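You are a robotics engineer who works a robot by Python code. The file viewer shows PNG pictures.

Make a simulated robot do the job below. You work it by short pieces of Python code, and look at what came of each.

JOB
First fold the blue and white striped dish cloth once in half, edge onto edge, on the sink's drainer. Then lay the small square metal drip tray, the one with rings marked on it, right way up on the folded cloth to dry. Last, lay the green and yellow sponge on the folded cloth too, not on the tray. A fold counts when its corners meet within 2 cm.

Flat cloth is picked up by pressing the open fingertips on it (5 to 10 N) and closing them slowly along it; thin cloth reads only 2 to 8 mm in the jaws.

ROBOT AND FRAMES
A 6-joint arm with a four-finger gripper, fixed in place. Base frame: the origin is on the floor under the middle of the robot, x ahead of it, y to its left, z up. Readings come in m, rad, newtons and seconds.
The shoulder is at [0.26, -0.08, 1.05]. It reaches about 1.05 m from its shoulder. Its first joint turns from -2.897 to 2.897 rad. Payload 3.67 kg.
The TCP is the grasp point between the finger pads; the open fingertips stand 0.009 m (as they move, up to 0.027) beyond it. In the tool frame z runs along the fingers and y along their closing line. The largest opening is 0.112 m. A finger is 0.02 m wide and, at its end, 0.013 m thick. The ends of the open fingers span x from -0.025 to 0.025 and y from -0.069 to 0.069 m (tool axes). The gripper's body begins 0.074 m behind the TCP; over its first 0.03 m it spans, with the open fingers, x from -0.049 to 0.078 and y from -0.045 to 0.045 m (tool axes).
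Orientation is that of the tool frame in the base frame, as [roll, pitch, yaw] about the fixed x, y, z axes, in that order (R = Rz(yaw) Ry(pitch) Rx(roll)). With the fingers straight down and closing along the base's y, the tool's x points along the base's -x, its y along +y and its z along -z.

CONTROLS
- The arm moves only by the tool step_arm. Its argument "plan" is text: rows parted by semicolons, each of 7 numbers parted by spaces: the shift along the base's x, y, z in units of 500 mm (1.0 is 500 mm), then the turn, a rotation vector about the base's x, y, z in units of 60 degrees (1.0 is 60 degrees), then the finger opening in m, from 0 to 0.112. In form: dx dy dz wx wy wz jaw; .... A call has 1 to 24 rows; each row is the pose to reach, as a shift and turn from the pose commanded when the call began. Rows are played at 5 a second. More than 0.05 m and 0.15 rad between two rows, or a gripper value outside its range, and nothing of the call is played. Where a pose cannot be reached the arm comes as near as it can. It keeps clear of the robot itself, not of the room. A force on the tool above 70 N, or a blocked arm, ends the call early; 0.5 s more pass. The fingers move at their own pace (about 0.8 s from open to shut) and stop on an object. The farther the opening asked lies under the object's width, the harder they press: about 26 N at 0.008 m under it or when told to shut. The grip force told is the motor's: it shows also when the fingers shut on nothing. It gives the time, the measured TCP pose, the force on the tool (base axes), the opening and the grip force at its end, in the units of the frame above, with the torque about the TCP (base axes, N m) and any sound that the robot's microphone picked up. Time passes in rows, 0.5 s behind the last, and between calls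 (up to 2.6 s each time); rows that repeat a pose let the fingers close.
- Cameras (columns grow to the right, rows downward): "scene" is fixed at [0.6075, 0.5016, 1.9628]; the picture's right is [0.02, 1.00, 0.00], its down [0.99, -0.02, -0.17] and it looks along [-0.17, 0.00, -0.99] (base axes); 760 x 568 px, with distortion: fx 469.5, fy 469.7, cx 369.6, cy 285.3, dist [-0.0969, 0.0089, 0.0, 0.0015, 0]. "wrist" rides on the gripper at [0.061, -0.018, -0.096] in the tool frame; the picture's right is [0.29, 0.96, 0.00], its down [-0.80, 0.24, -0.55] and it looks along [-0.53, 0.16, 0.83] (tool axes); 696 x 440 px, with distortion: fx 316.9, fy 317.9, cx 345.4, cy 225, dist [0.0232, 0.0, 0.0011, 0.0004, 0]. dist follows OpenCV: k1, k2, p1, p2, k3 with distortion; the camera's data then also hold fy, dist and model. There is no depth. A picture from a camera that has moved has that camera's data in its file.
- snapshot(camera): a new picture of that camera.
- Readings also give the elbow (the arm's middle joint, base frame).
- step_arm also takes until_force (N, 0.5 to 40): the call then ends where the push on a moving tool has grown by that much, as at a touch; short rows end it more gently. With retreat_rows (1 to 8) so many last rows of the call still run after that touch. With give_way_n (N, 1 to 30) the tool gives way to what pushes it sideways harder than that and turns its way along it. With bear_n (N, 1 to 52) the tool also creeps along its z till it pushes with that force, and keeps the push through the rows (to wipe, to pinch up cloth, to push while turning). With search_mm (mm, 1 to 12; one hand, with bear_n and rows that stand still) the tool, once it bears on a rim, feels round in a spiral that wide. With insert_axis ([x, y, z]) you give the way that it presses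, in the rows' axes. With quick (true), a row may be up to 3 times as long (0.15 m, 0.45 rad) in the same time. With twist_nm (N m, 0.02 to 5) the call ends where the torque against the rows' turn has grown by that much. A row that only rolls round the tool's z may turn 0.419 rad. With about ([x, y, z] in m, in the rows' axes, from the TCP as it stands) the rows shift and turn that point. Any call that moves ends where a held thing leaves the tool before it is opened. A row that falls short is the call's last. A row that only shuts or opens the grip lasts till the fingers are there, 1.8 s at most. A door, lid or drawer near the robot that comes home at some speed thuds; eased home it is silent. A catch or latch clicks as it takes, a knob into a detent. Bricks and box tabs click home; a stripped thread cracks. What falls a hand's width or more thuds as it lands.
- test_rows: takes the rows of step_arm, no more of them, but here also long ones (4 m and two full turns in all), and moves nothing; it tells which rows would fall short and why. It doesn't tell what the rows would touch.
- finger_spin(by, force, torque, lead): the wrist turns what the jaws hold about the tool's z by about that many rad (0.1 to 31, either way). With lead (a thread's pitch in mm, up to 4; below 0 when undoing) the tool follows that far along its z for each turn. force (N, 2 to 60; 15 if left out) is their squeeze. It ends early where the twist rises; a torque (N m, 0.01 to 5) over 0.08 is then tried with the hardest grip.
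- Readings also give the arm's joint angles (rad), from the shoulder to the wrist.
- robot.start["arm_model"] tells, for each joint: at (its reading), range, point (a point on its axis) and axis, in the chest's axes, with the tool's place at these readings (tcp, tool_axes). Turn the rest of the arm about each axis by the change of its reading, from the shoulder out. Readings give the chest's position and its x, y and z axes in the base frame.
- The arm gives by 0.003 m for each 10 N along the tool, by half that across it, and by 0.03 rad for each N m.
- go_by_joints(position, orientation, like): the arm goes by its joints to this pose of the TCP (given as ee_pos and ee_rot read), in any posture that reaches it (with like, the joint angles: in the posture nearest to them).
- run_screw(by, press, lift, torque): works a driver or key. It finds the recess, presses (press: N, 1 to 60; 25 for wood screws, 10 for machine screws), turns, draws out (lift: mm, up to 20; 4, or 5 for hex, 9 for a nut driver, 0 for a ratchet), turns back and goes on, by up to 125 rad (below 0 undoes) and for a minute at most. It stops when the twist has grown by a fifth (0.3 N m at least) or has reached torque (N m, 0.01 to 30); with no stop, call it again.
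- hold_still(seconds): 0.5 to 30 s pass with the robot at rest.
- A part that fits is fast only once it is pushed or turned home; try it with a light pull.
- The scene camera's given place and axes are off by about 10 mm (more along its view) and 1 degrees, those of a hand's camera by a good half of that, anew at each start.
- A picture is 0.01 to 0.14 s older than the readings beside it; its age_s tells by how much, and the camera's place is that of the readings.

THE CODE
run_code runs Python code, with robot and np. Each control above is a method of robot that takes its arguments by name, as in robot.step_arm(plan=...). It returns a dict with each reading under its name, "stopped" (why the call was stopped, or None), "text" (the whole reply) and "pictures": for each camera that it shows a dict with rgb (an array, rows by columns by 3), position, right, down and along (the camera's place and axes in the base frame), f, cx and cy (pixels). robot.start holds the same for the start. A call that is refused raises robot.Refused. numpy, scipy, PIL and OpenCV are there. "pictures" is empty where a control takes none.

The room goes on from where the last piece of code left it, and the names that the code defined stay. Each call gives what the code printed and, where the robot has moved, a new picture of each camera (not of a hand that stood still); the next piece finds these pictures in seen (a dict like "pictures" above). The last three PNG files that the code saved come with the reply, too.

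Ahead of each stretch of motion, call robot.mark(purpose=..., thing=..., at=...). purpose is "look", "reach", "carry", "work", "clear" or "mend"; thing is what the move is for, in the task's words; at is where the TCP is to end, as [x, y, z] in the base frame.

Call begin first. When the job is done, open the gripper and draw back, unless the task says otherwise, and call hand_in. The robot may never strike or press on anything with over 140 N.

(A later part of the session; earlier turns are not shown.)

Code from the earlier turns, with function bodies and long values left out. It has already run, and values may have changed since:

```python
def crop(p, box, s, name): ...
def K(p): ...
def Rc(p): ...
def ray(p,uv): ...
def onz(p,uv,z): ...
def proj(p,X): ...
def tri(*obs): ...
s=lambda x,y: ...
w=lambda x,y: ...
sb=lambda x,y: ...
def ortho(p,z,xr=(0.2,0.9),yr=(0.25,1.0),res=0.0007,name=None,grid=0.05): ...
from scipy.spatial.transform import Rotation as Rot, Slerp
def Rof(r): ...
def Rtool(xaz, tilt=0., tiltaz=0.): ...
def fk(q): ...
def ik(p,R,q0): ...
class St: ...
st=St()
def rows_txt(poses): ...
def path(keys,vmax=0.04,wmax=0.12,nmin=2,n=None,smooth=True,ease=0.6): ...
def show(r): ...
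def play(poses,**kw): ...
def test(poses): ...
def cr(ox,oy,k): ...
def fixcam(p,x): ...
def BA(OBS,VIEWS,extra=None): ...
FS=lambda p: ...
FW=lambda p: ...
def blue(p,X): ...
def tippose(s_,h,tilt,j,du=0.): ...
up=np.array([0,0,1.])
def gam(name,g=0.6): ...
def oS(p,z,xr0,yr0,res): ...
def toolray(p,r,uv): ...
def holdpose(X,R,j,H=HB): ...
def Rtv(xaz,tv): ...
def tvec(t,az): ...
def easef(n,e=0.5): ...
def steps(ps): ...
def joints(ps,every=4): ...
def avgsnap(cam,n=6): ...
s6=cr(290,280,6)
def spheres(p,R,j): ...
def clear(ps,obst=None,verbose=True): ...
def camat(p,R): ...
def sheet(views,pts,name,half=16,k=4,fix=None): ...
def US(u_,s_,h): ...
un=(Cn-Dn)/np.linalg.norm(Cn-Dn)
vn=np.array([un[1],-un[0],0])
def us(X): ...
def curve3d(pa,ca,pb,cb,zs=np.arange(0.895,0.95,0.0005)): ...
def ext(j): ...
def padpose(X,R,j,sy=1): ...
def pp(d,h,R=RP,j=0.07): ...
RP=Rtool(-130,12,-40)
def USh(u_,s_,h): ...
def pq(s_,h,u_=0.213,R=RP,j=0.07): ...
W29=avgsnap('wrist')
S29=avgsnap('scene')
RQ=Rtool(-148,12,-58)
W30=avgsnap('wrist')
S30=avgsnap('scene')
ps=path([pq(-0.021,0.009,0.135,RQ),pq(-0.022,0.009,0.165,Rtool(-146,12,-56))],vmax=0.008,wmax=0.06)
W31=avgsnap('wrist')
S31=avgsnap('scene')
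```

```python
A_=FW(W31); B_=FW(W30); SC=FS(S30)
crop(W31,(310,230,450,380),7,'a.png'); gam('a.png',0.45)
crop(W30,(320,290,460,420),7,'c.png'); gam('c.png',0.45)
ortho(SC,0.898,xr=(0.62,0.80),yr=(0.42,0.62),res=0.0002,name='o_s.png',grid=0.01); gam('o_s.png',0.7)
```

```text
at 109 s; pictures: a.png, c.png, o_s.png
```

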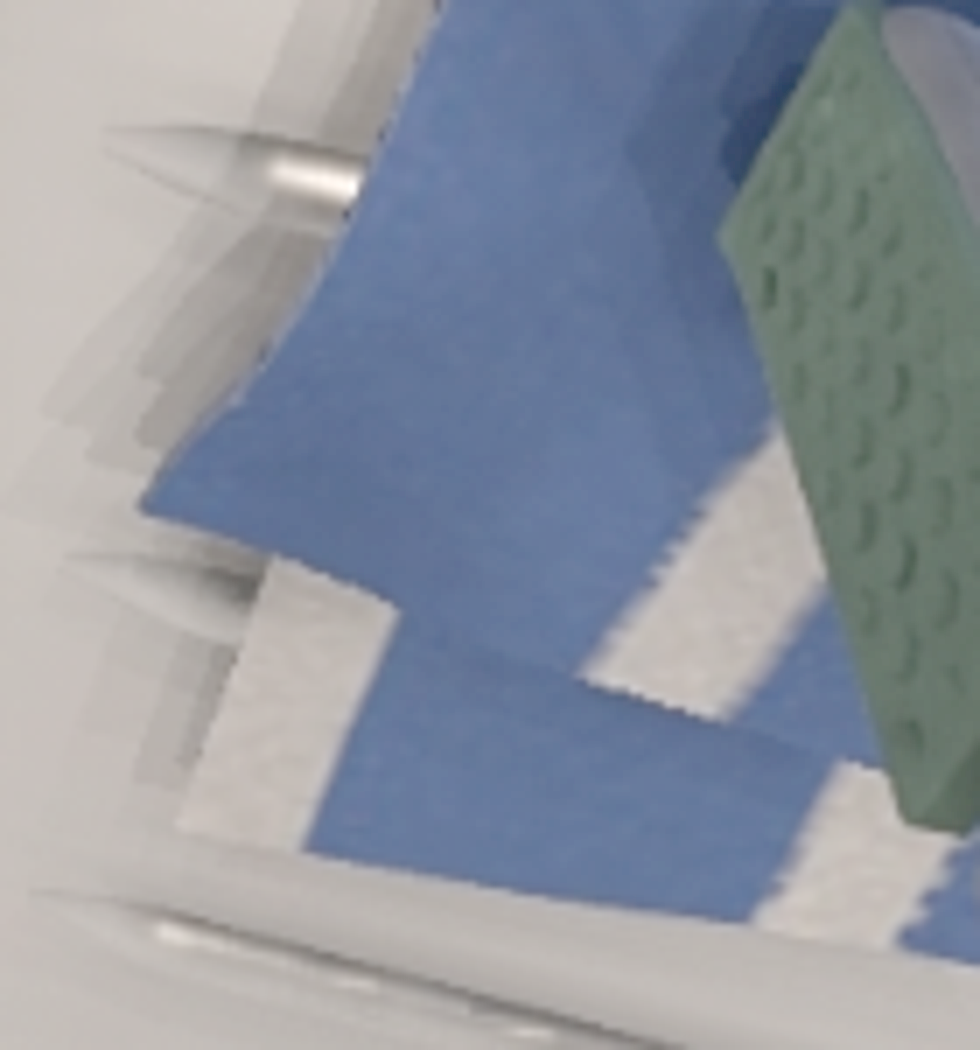

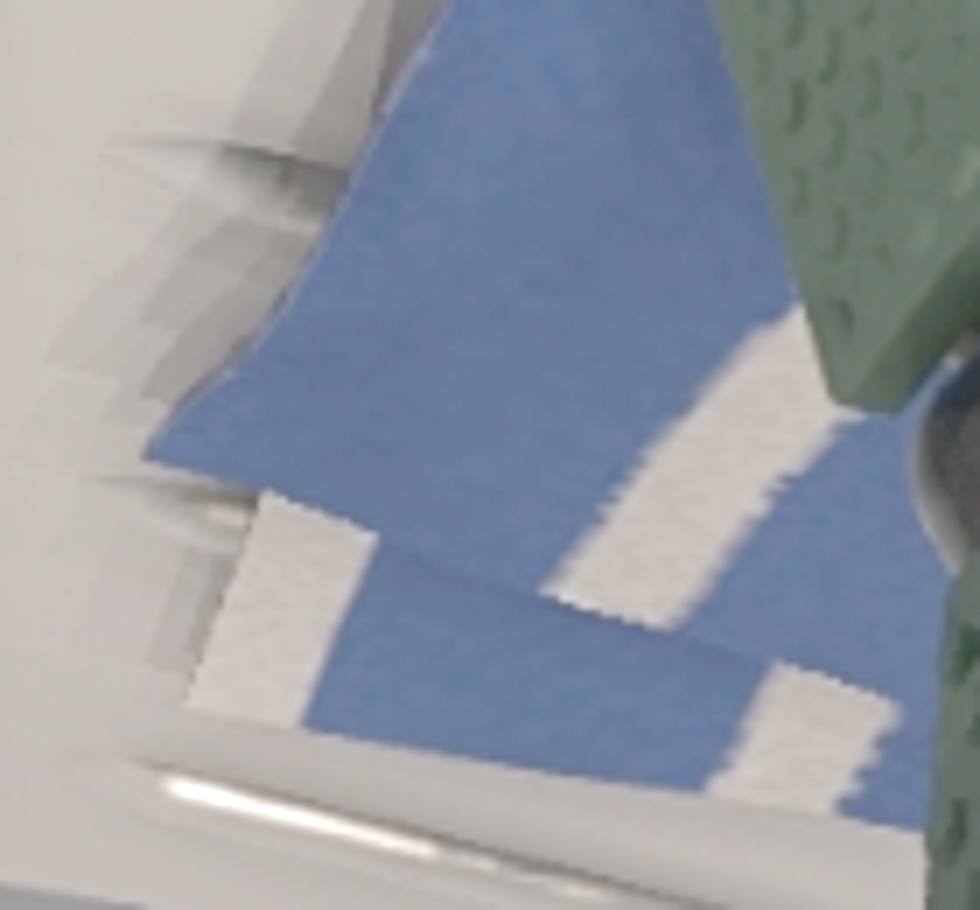

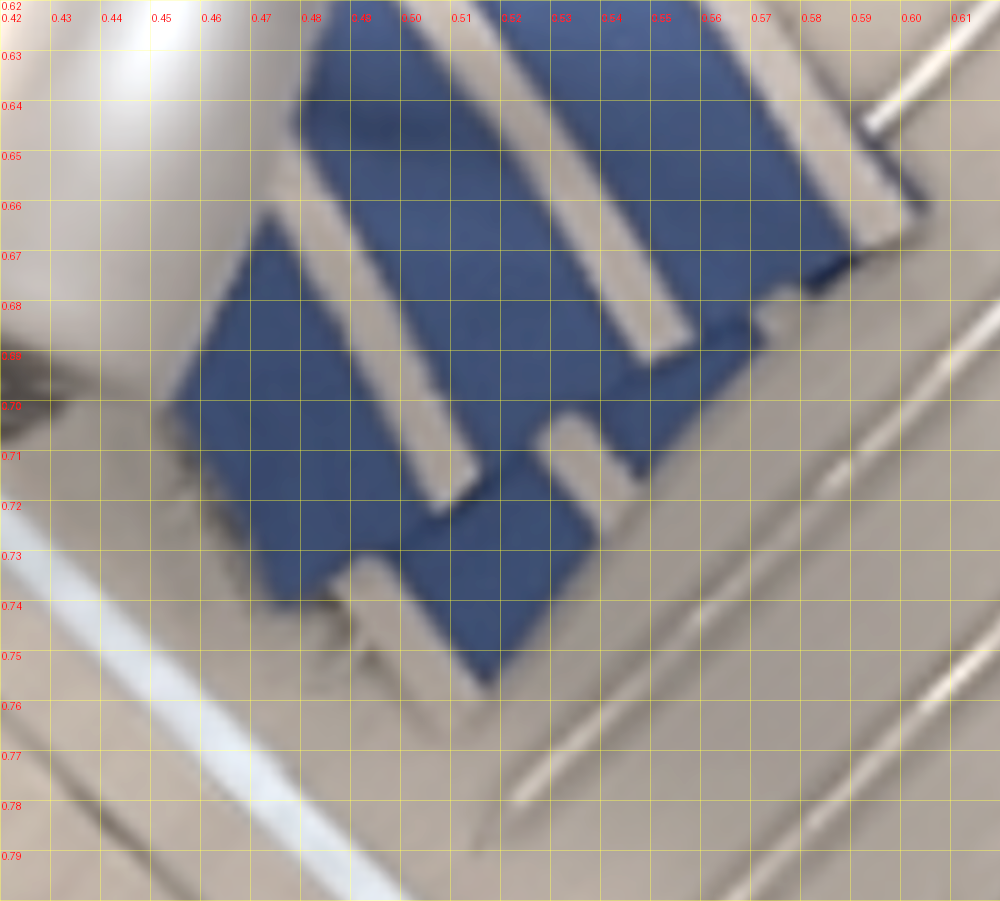

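```python
ca=cr(310,230,7); cb=cr(320,290,7); oo=oS(SC,0.898,0.62,0.42,0.0002)
for k,(a,b,c) in {'B':((138,511),(142,458),(273,612)),'C':((176,828),(188,706),(452,735)),'s1':((581,679),(540,594),(437,514)),'s1b':((723,721),(672,628),(483,478)),'C blue':((305,851),(301,724),(488,690))}.items():
    X,e=tri((A_,ca(*a)),(B_,cb(*b)),(SC,oo(*c))); print(k,X,us(X),np.round(e,4))
print('front edge'); curve3d(A_,[ca(*q) for q in [(190,440),(245,398),(310,300),(370,160),(420,50)]],B_,[cb(*q) for q in [(142,458),(180,405),(250,345),(310,265),(355,170),(390,100),(445,0)]]+[(392,270),(407,244)])
print('lower edge',[ (onz(A_,q,0.8965),us(onz(A_,q,0.8965))) for q in [ca(268,560),ca(385,10),(385,205),(400,120)]])
print('Fr',onz(SC,oo(932,208),0.904),'D',onz(SC,s6(32,348),0.896),'Fl',onz(SC,s6(277,86),0.91))
print('ridge stripe2'); curve3d(A_,[(660,135),(632,165),(623,195),(628,230),(624,262),(610,278)],B_,[(690,75),(665,115),(657,150),(650,185),(625,215),(600,238),(588,260)])
```

```text
B [0.7423 0.4747 0.9003] [0.2247 0.0265 0.0043] [0.0007 0.0006 0.0002]
C [0.7682 0.5099 0.8942] [ 0.2684  0.0237 -0.0018] [0.0009 0.0004 0.0008]
s1 [0.723  0.5075 0.8972] [ 0.2374 -0.0095  0.0012] [0.0006 0.0005 0.0001]
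s1b [0.7156 0.5168 0.8965] [ 0.2399 -0.0211  0.0005] [0.0007 0.0008 0.0002]
C blue [0.7592 0.5173 0.8939] [ 0.2682  0.012  -0.0021] [0.0008 0.0005 0.0007]
front edge
[336.7 292.4] [0.7387 0.4745 0.895 ] [ 0.2223  0.0238 -0.001 ] 0.01
[344.6 286.4] [0.732  0.4733 0.895 ] [ 0.2171  0.0194 -0.001 ] 0.92
[353.9 272.4] [0.7206 0.4675 0.8965] [0.2053 0.0144 0.0005] 0.08
[362.4 252.4] [0.7042 0.4556 0.9055] [0.1857 0.0095 0.0095] 0.05
[369.6 236.7] [0.6962 0.4505 0.9055] [0.1766 0.0067 0.0095] 0.07
lower edge [(array([0.7397, 0.4867, 0.8965]), array([0.2322, 0.0167, 0.0005])), (array([0.7007, 0.4503, 0.8965]), array([0.1793, 0.0103, 0.0005])), (array([0.6845, 0.4442, 0.8965]), array([0.1642, 0.0018, 0.0005])), (array([0.6584, 0.417 , 0.8965]), array([ 0.1267, -0.0007,  0.0005]))]
Fr [0.6613 0.6058 0.904 ] D [0.5414 0.3061 0.896 ] Fl [0.4446 0.3998 0.91  ]
ridge stripe2
[660 135] [0.5903 0.4737 0.895 ] [ 0.1263 -0.0893 -0.001 ] 4.86
[632 165] [0.6013 0.4774 0.899 ] [ 0.1362 -0.0833  0.003 ] 0.29
[623 195] [0.6062 0.4901 0.895 ] [ 0.149  -0.0877 -0.001 ] 19.12
[628 230] [0.6096 0.506  0.895 ] [ 0.1634 -0.0953 -0.001 ] 45.09
[624 262] [0.6156 0.5204 0.895 ] [ 0.1783 -0.0999 -0.001 ] 69.16
[610 278] [0.6227 0.5261 0.895 ] [ 0.1872 -0.0983 -0.001 ] 81.36
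at 109 s; pictures: none, as the robot has not moved
```

```python
HN=np.array([0.025,0,0.026])
aB=np.array([np.cos(np.radians(-18)),np.sin(np.radians(-18)),0])
RB3=Rot.from_rotvec(-0.006*aB).as_matrix()@Rtool(162,30,-18); print(RB3[:,1])
XB=np.array([0.7161,0.4911,0.897])
ps=path([(st.p+up*0.022+un*0.004+vn*0.004,st.R,0.066),holdpose(XB+up*0.032,RB3,0.05,HN)],vmax=0.015,wmax=0.1)
print(len(ps),steps(ps)); clear(ps); joints(ps,20)
robot.mark(purpose='mend',thing='far corner of the dish cloth',at=[float(v) for v in holdpose(XB,RB3,0,HN)[0]])
r=play(ps)
W32=avgsnap('wrist'); crop(W32,(220,40,540,340),3,'a.png'); gam('a.png',0.5)
S32=avgsnap('scene'); crop(S32,(280,280,460,450),6,'b.png'); gam('b.png',0.75)
```

```text
[ 0.309  0.951 -0.006]
16 (np.float64(0.009371480068098724), 0.11850835515684732)
{'cup2': (0.084, 15), 'cup': (0.204, 15), 'blue': (0.182, 15), 'spray': (0.218, 15)}
0 [0.6846 0.4357 0.9412] [-1.05  0.79  0.    1.32 -0.21  1.13  0.55] 0.0 wrist [0.657 0.476 1.173]
15 [0.7244 0.4886 0.964 ] [-1.12  0.83  0.    1.32 -0.62  1.02  1.78] 0.0 wrist [0.612 0.526 1.169]
t 113.1 pos [0.7243, 0.4877, 0.9659] rot [-3.137, 0.525, 2.832] F [0.4, -1.0, -0.4] T [-0.01, -0.01, -0.03] gap 0.0498 grip 0.1 stopped None
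    joint angles: [-1.124, 0.82, 0.0, 1.33, -0.625, 1.018, 1.78] | joints allow a turn about the tool's z of: [1.222, -4.712]
at 113 s; pictures: scene, wrist, a.png, b.png
```

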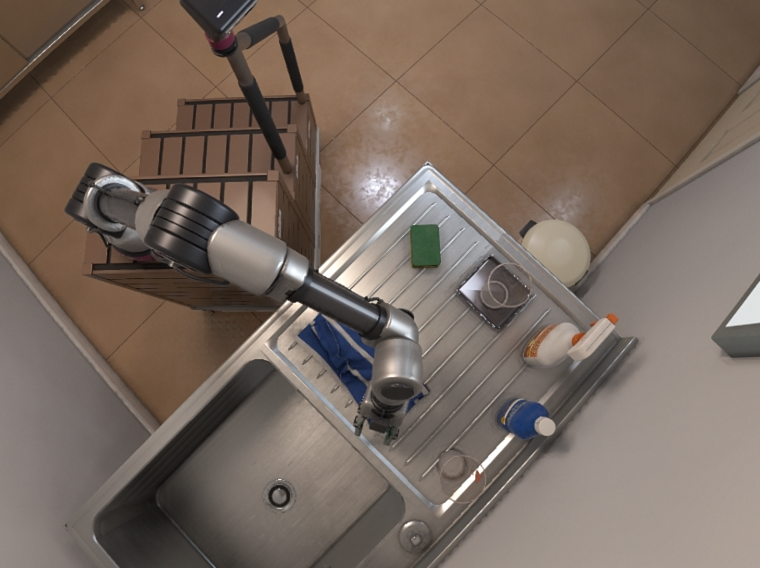

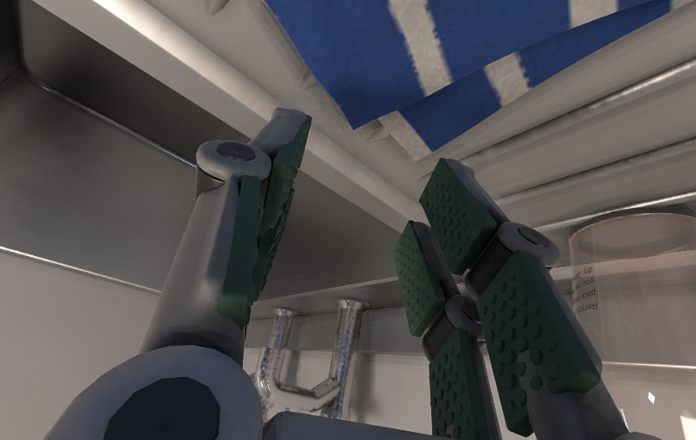

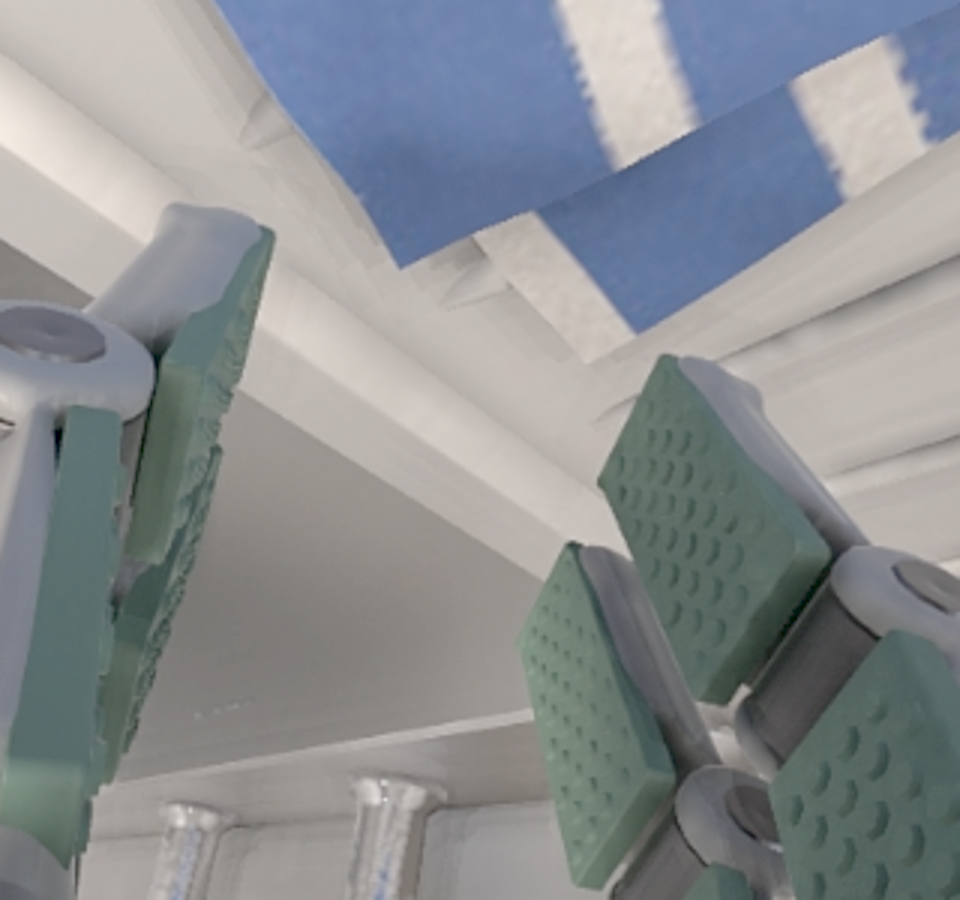

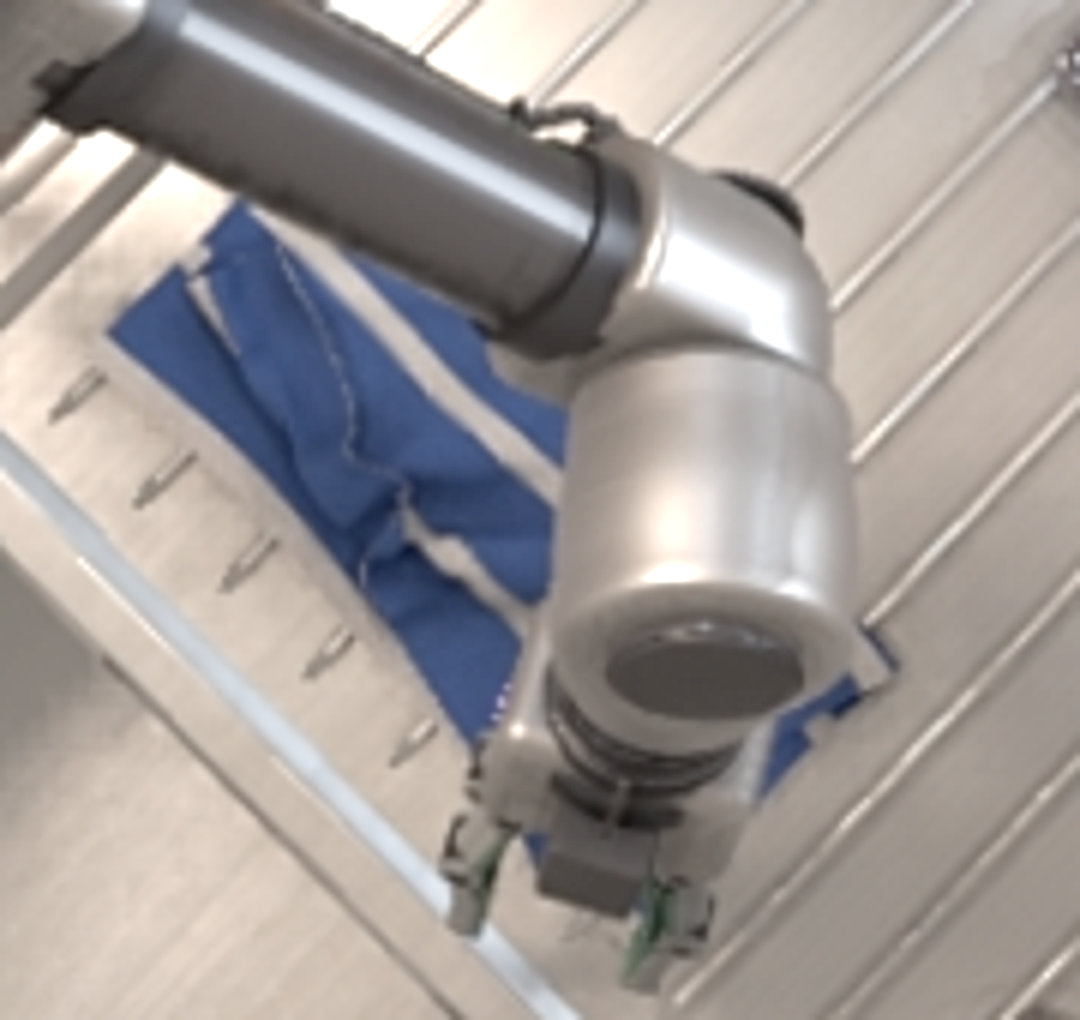

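```python
c32=cr(220,40,3); A_=FW(W32); lB=np.array([-aB[1],aB[0],0])
for nm,q,z in [('B',(401,269),0.90),('side',(617,170),0.897),('side',(697,128),0.897),('side',(535,212),0.897),('front',(300,130),0.898),('front',(215,0),0.898),('C',(590,364),0.8945)]:
    X=onz(A_,c32(*q),z); print(nm,X,'along,lat',round((X-XB)@aB,4),round((X-XB)@lB,4))
ps=[holdpose([XB[0],XB[1],z],RB3,0.05,HN) for z in (0.924,0.917,0.910,0.904,0.900,0.897,0.894,0.891)]
r=play(ps,until_force=2.0)
print('hold corner',np.array(r['ee_pos'])+Rof(r)@HN, Rof(r)[2,1])
W33=avgsnap('wrist'); crop(W33,(260,70,500,290),4,'a.png'); gam('a.png',0.45)
```

```text
B [0.7445 0.4756 0.9   ] along,lat 0.0318 -0.006
side [0.7248 0.5074 0.897 ] along,lat 0.0032 0.0182
side [0.7172 0.5168 0.897 ] along,lat -0.0069 0.0248
side [0.7334 0.4964 0.897 ] along,lat 0.0148 0.0104
front [0.7206 0.461  0.898 ] along,lat 0.0136 -0.0272
front [0.702  0.4521 0.898 ] along,lat -0.0014 -0.0414
C [0.7705 0.5099 0.8945] along,lat 0.0459 0.0347
t 115.4 pos [0.7236, 0.4886, 0.9323] rot [-3.136, 0.525, 2.83] F [0.8, 0.4, 0.7] T [-0.09, 0.02, -0.01] gap 0.0505 grip 0.3 stopped stopped in row 8: the force on the tool changed by as much as was asked; the commanded pose now lies on the row's line, as far along as the tool got
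    joint angles: [-1.124, 0.855, 0.0, 1.356, -0.648, 0.969, 1.822] | joints allow a turn about the tool's z of: [1.047, -4.712] | stopped in row 8: the force on the tool changed by as much as was asked; the commanded pose now lies on the row's line, as far along as the tool got
hold corner [0.7154 0.4911 0.8973] -0.004839431820583481
at 115 s; pictures: scene, wrist, a.png
```

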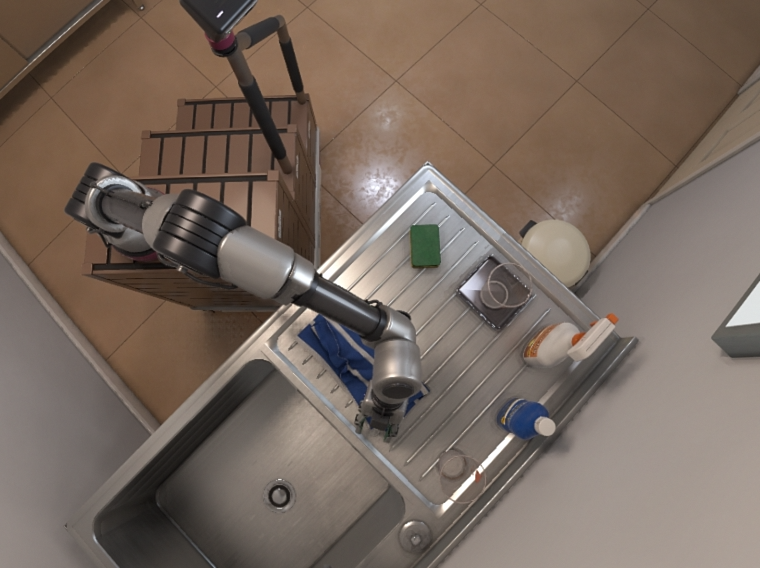

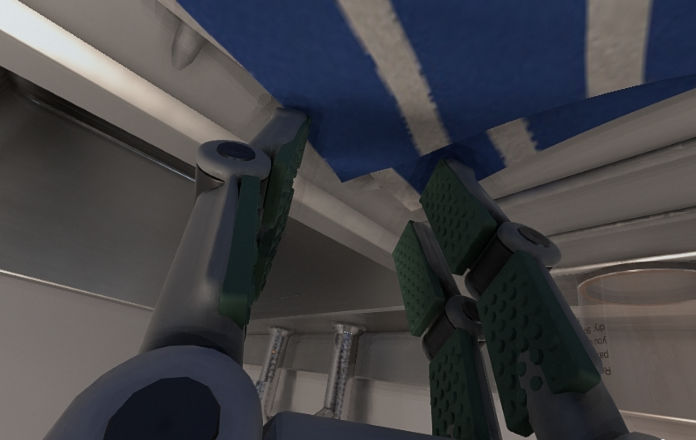

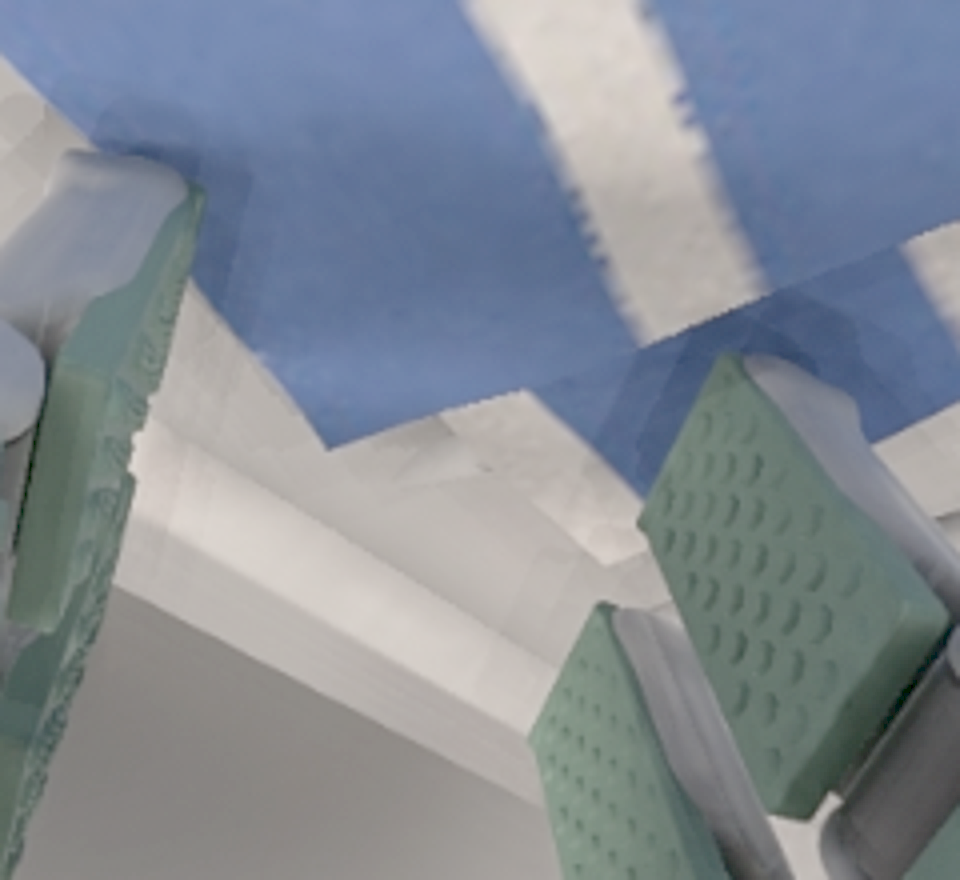

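```python
p0=st.p-up*0.0005; yl=-st.R[:,1]
r=play([(p0+yl*(0.05-j)/2,st.R,j) for j in (0.046,0.042,0.038,0.034,0.030,0.030)])
W34=avgsnap('wrist'); crop(W34,(260,70,500,290),4,'a.png'); gam('a.png',0.45)
print('C',onz(FW(W33),cr(260,70,4)(606,565),0.8945))
```

```text
t 116.7 pos [0.7217, 0.4783, 0.9346] rot [-3.13, 0.523, 2.834] F [0.6, 0.4, 2.3] T [-0.02, 0.02, 0.0] gap 0.0298 grip 0.1 stopped None
    joint angles: [-1.121, 0.831, 0.0, 1.401, -0.658, 0.951, 1.834] | joints allow a turn about the tool's z of: [1.047, -4.712]
C [0.7708 0.5097 0.8945]
at 117 s; pictures: scene, wrist, a.png
```

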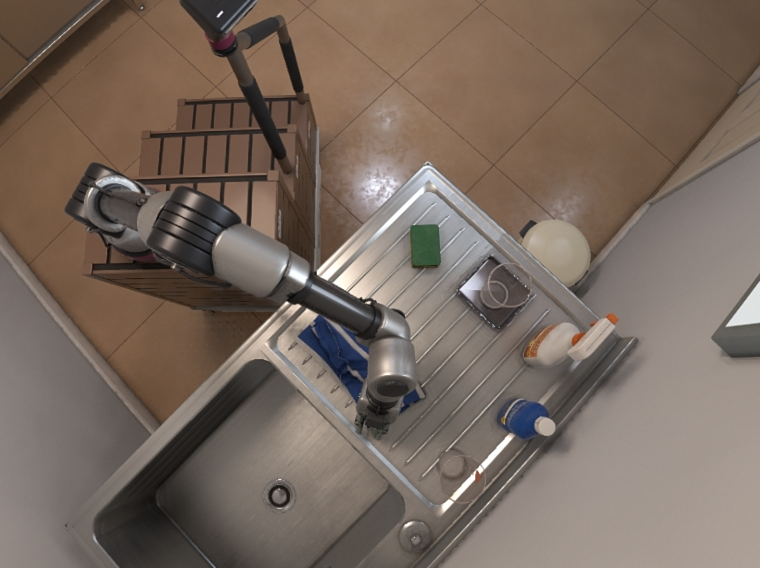

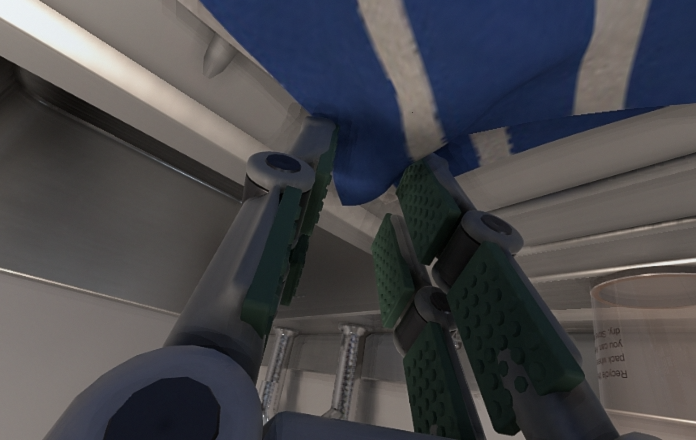

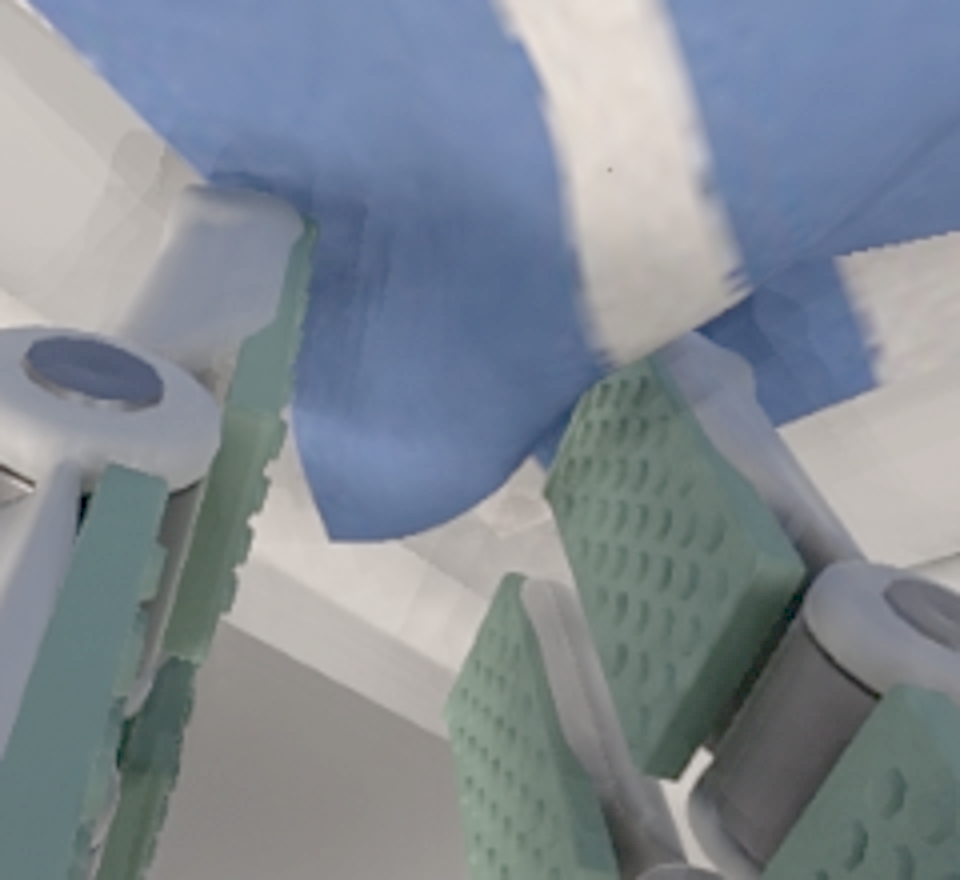

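```python
p0=st.p.copy(); R0=st.R.copy(); pin=p0+R0@np.array([0.025,-0.015-0.008,0.026])
ps=[]
for a,j in [(0.03,0.030),(0.06,0.030),(0.09,0.026),(0.10,0.026),(0.10,0.026)]:
    Rk=Rot.from_rotvec(a*aB).as_matrix()@R0
    ps.append((pin-Rk@np.array([0.025,-j/2-0.008,0.026]),Rk,j))
print(ps[-1][1][:,1])
r=play(ps)
W35=avgsnap('wrist'); crop(W35,(260,70,540,290),4,'a.png'); gam('a.png',0.45)
```

```text
[0.3077 0.9469 0.0939]
t 118.0 pos [0.7199, 0.4737, 0.9335] rot [3.039, 0.52, 2.774] F [-0.4, 0.4, 1.9] T [0.0, 0.06, 0.02] gap 0.0251 grip 0.1 stopped None
    joint angles: [-1.11, 0.771, 0.0, 1.525, -0.726, 0.815, 1.951] | joints allow a turn about the tool's z of: [1.047, -4.887]
at 118 s; pictures: scene, wrist, a.png
```

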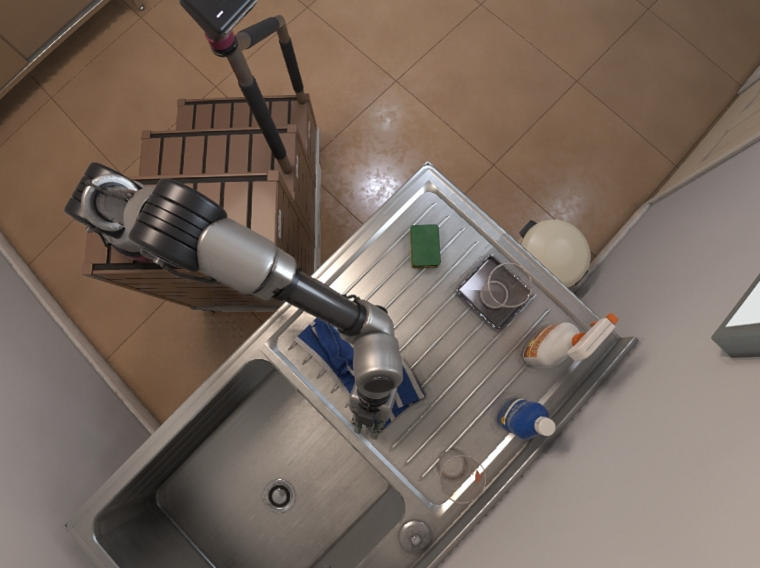

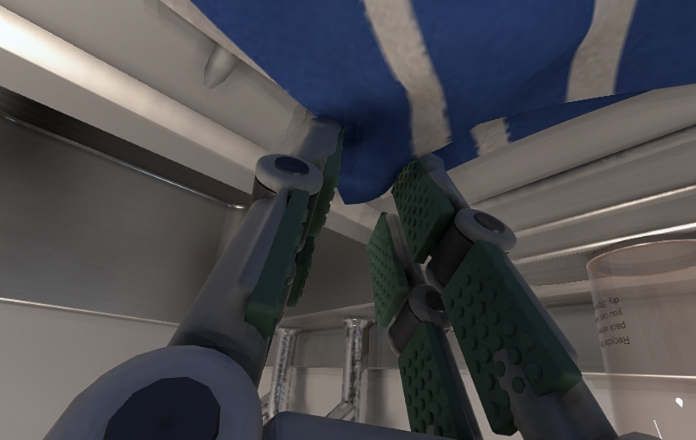

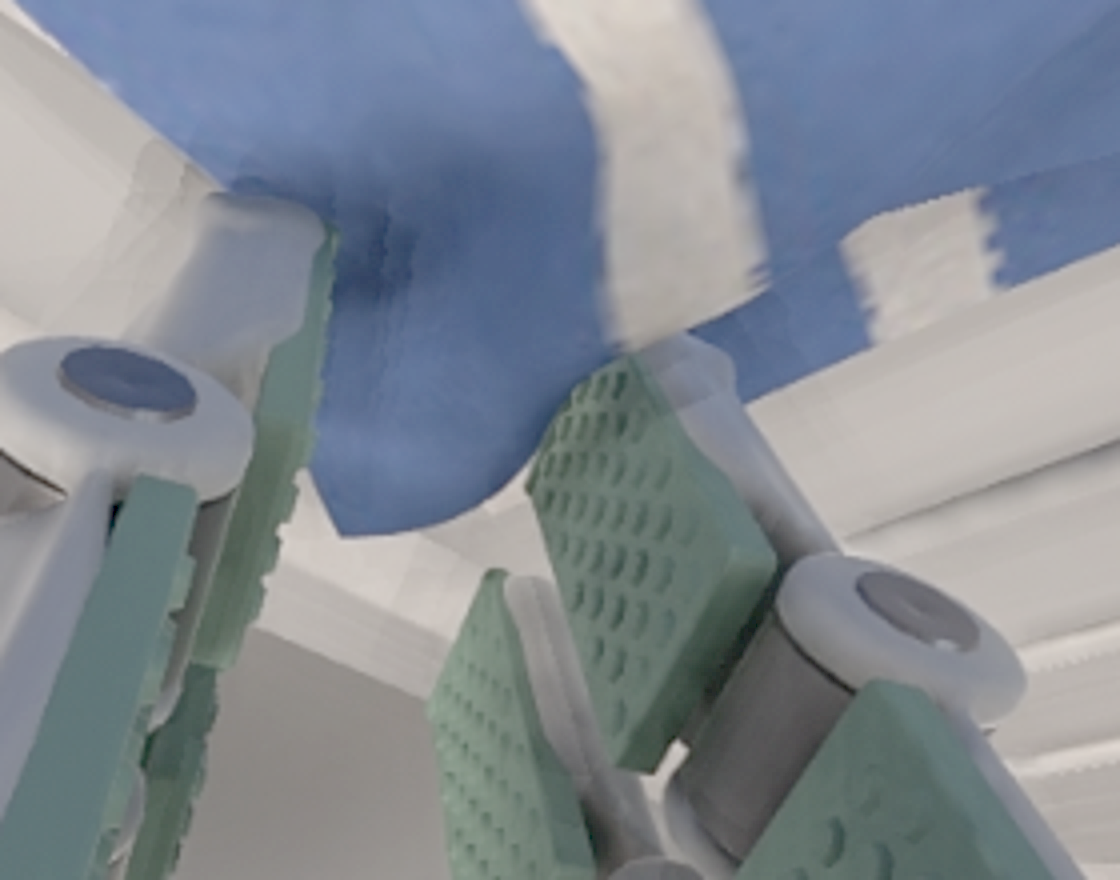

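```python
p0=st.p.copy(); R0=st.R.copy(); pin=p0+R0@np.array([0.025,-0.013-0.012,0.026])
ps=[]
for a in (0.04,0.10,0.17,0.24,0.29,0.31):
    Rk=Rot.from_rotvec(a*aB).as_matrix()@R0
    ps.append((pin-Rk@np.array([0.025,-0.013-0.012,0.026]),Rk,0.026))
joints(ps,5); p,R,_=ps[-1]; print('sweeper corner',p+R@[0.025,0.013,0.026],'cam',p+R@[0.061,-0.018,-0.104],'knuckle',p+R@[0.025,-0.04,-0.012])
r=play(ps)
W36=avgsnap('wrist'); crop(W36,(260,70,540,290),4,'a.png'); gam('a.png',0.45)
```

```text
0 [0.7183 0.4723 0.9346] [-1.11  0.75  0.    1.57 -0.77  0.76  2.01] 0.0 wrist [0.597 0.483 1.138]
5 [0.715  0.462  0.9386] [-1.04  0.64  0.    1.87 -1.3   0.44  2.62] 0.0 wrist [0.578 0.422 1.127]
sweeper corner [0.7147 0.4891 0.9115] cam [0.6029 0.4564 0.9863] knuckle [0.6776 0.4364 0.921 ]
t 119.7 pos [0.7165, 0.4605, 0.9393] rot [2.681, 0.478, 2.604] F [0.7, 0.1, -0.2] T [-0.03, 0.01, 0.04] gap 0.0251 grip 0.1 stopped None
    joint angles: [-1.035, 0.632, 0.0, 1.876, -1.297, 0.443, 2.618] | joints allow a turn about the tool's z of: [0.349, -5.585]
at 120 s; pictures: scene, wrist, a.png
```

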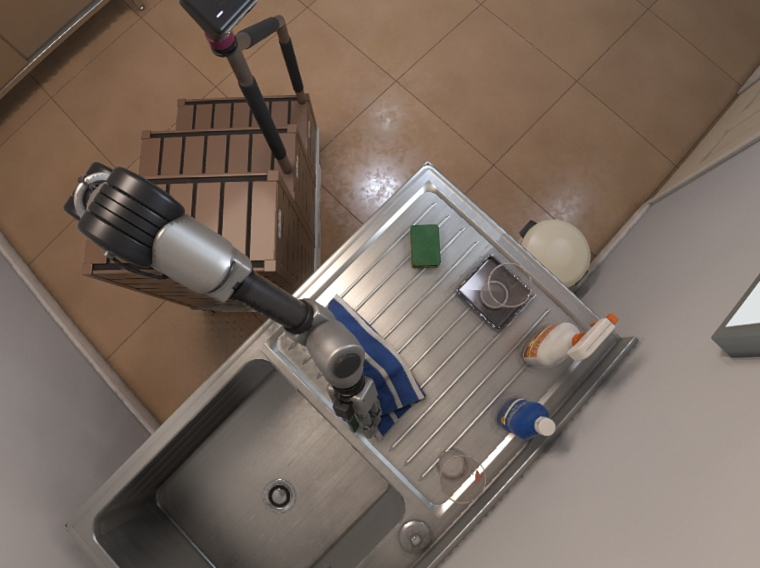

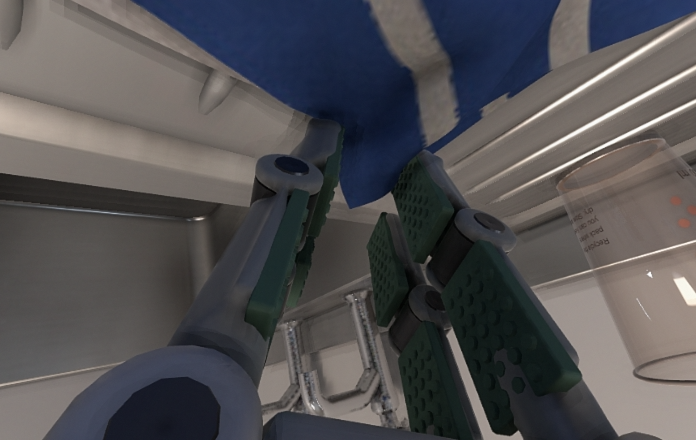

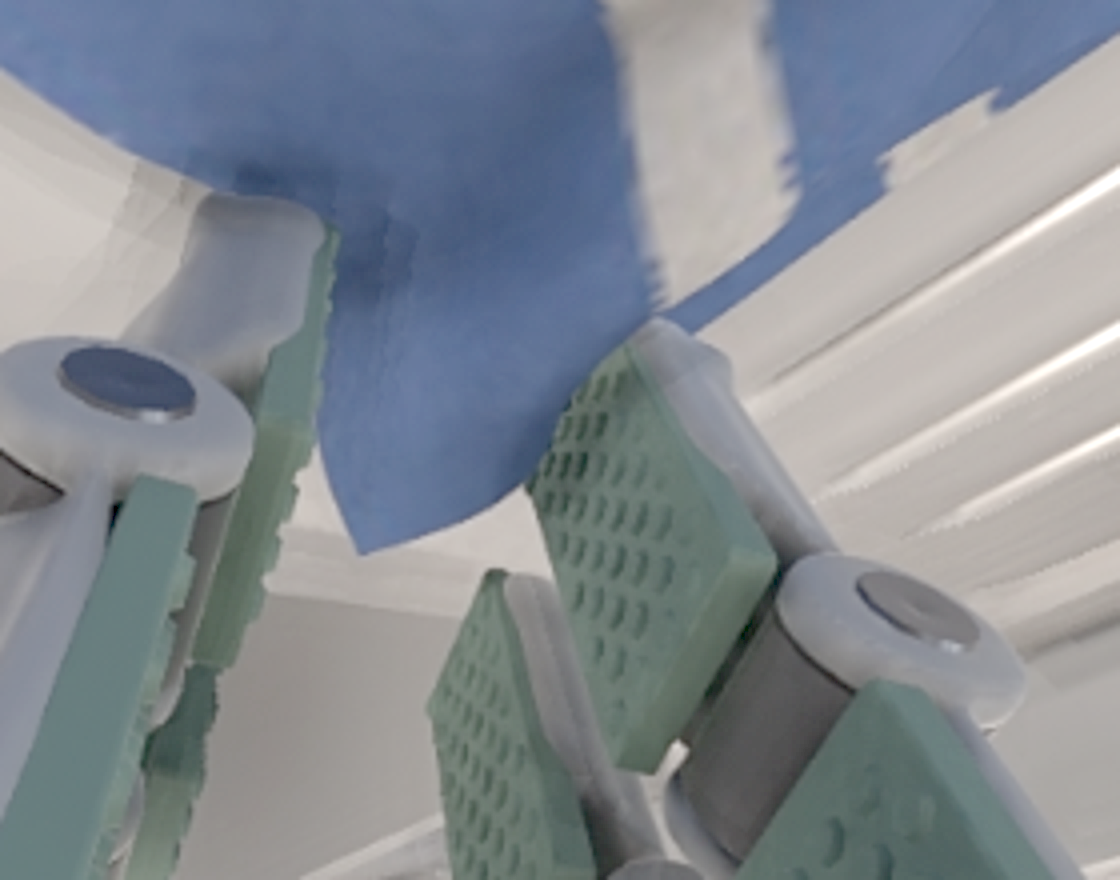

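```python
S36=avgsnap('scene'); ortho(FS(S36),0.898,xr=(0.62,0.80),yr=(0.42,0.62),res=0.0002,name='o_s.png',grid=0.01); gam('o_s.png',0.7)
print([onz(FW(W36),cr(260,70,4)(*q),0.895) for q in [(695,335),(890,190),(1000,112)]])
print([onz(FW(W35),cr(260,70,4)(*q),0.895) for q in [(497,513),(748,403),(875,343),(997,290)]])
print([onz(FW(W33),q,0.895) for q in [(411,211),(507,168),(537,150)]])
```

```text
[array([0.7503, 0.509 , 0.895 ]), array([0.7296, 0.5266, 0.895 ]), array([0.7206, 0.5351, 0.895 ])]
[array([0.7611, 0.4837, 0.895 ]), array([0.7367, 0.5099, 0.895 ]), array([0.7262, 0.5202, 0.895 ]), array([0.7182, 0.5289, 0.895 ])]
[array([0.7701, 0.5096, 0.895 ]), array([0.73  , 0.5418, 0.895 ]), array([0.7189, 0.5479, 0.895 ])]
at 120 s; pictures: o_s.png
```

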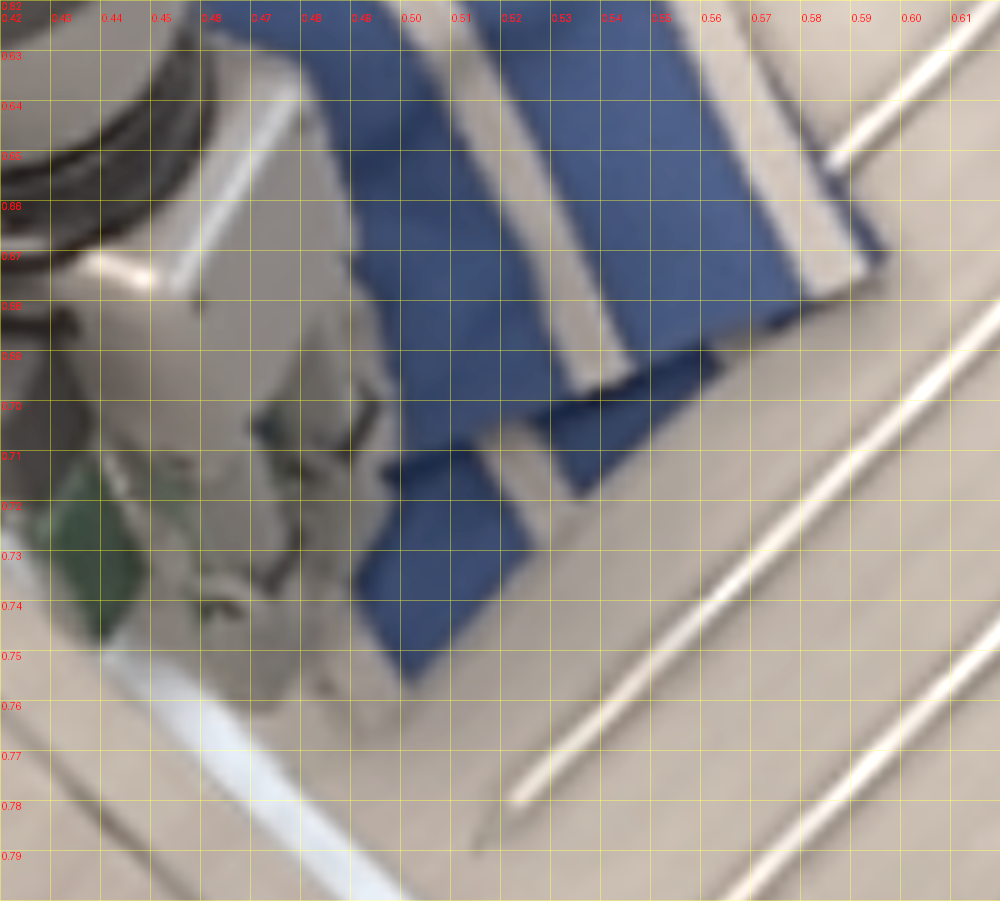

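```python
p0=st.p.copy(); R0=st.R.copy(); y0=R0[:,1]
ps=[(p0+y0*(0.026-max(j,0.003))/2+up*0.001*min(i+1,5),R0,j) for i,j in enumerate((0.022,0.018,0.013,0.008,0.003,0.0,0.0))]
r=play(ps)
X0=st.p+st.R@HN; print('hold',X0)
Rn=Rot.from_rotvec(0.2*aB).as_matrix()@Rtool(166,30,-14)
r=play(path([holdpose(X0+up*0.018+un*0.008,Rn,0,HN)],vmax=0.006,wmax=0.06))
W37=avgsnap('wrist'); crop(W37,(160,0,560,290),3,'a.png'); gam('a.png',0.45)
S37=avgsnap('scene'); ortho(FS(S37),0.898,xr=(0.62,0.80),yr=(0.42,0.62),res=0.0002,name='o_s.png',grid=0.01); gam('o_s.png',0.7)
```

```text
t 121.5 pos [0.7187, 0.4707, 0.948] rot [2.686, 0.479, 2.607] F [1.1, -1.4, 0.1] T [0.03, -0.01, 0.01] gap 0.0022 grip 25.4 stopped None
    mean force: [0.04, -0.33, -0.23] | joint angles: [-1.049, 0.639, 0.0, 1.827, -1.211, 0.466, 2.532] | joints allow a turn about the tool's z of: [0.349, -5.585]
hold [0.7143 0.4878 0.916 ]
t 123.1 pos [0.7266, 0.4847, 0.9672] rot [2.909, 0.525, 2.784] F [-0.5, 0.4, -0.8] T [0.01, -0.01, -0.04] gap 0.0022 grip 25.8 stopped None
    joint angles: [-1.096, 0.7, 0.0, 1.587, -0.796, 0.696, 1.977] | joints allow a turn about the tool's z of: [1.047, -4.887]
at 123 s; pictures: scene, wrist, a.png, o_s.png
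```

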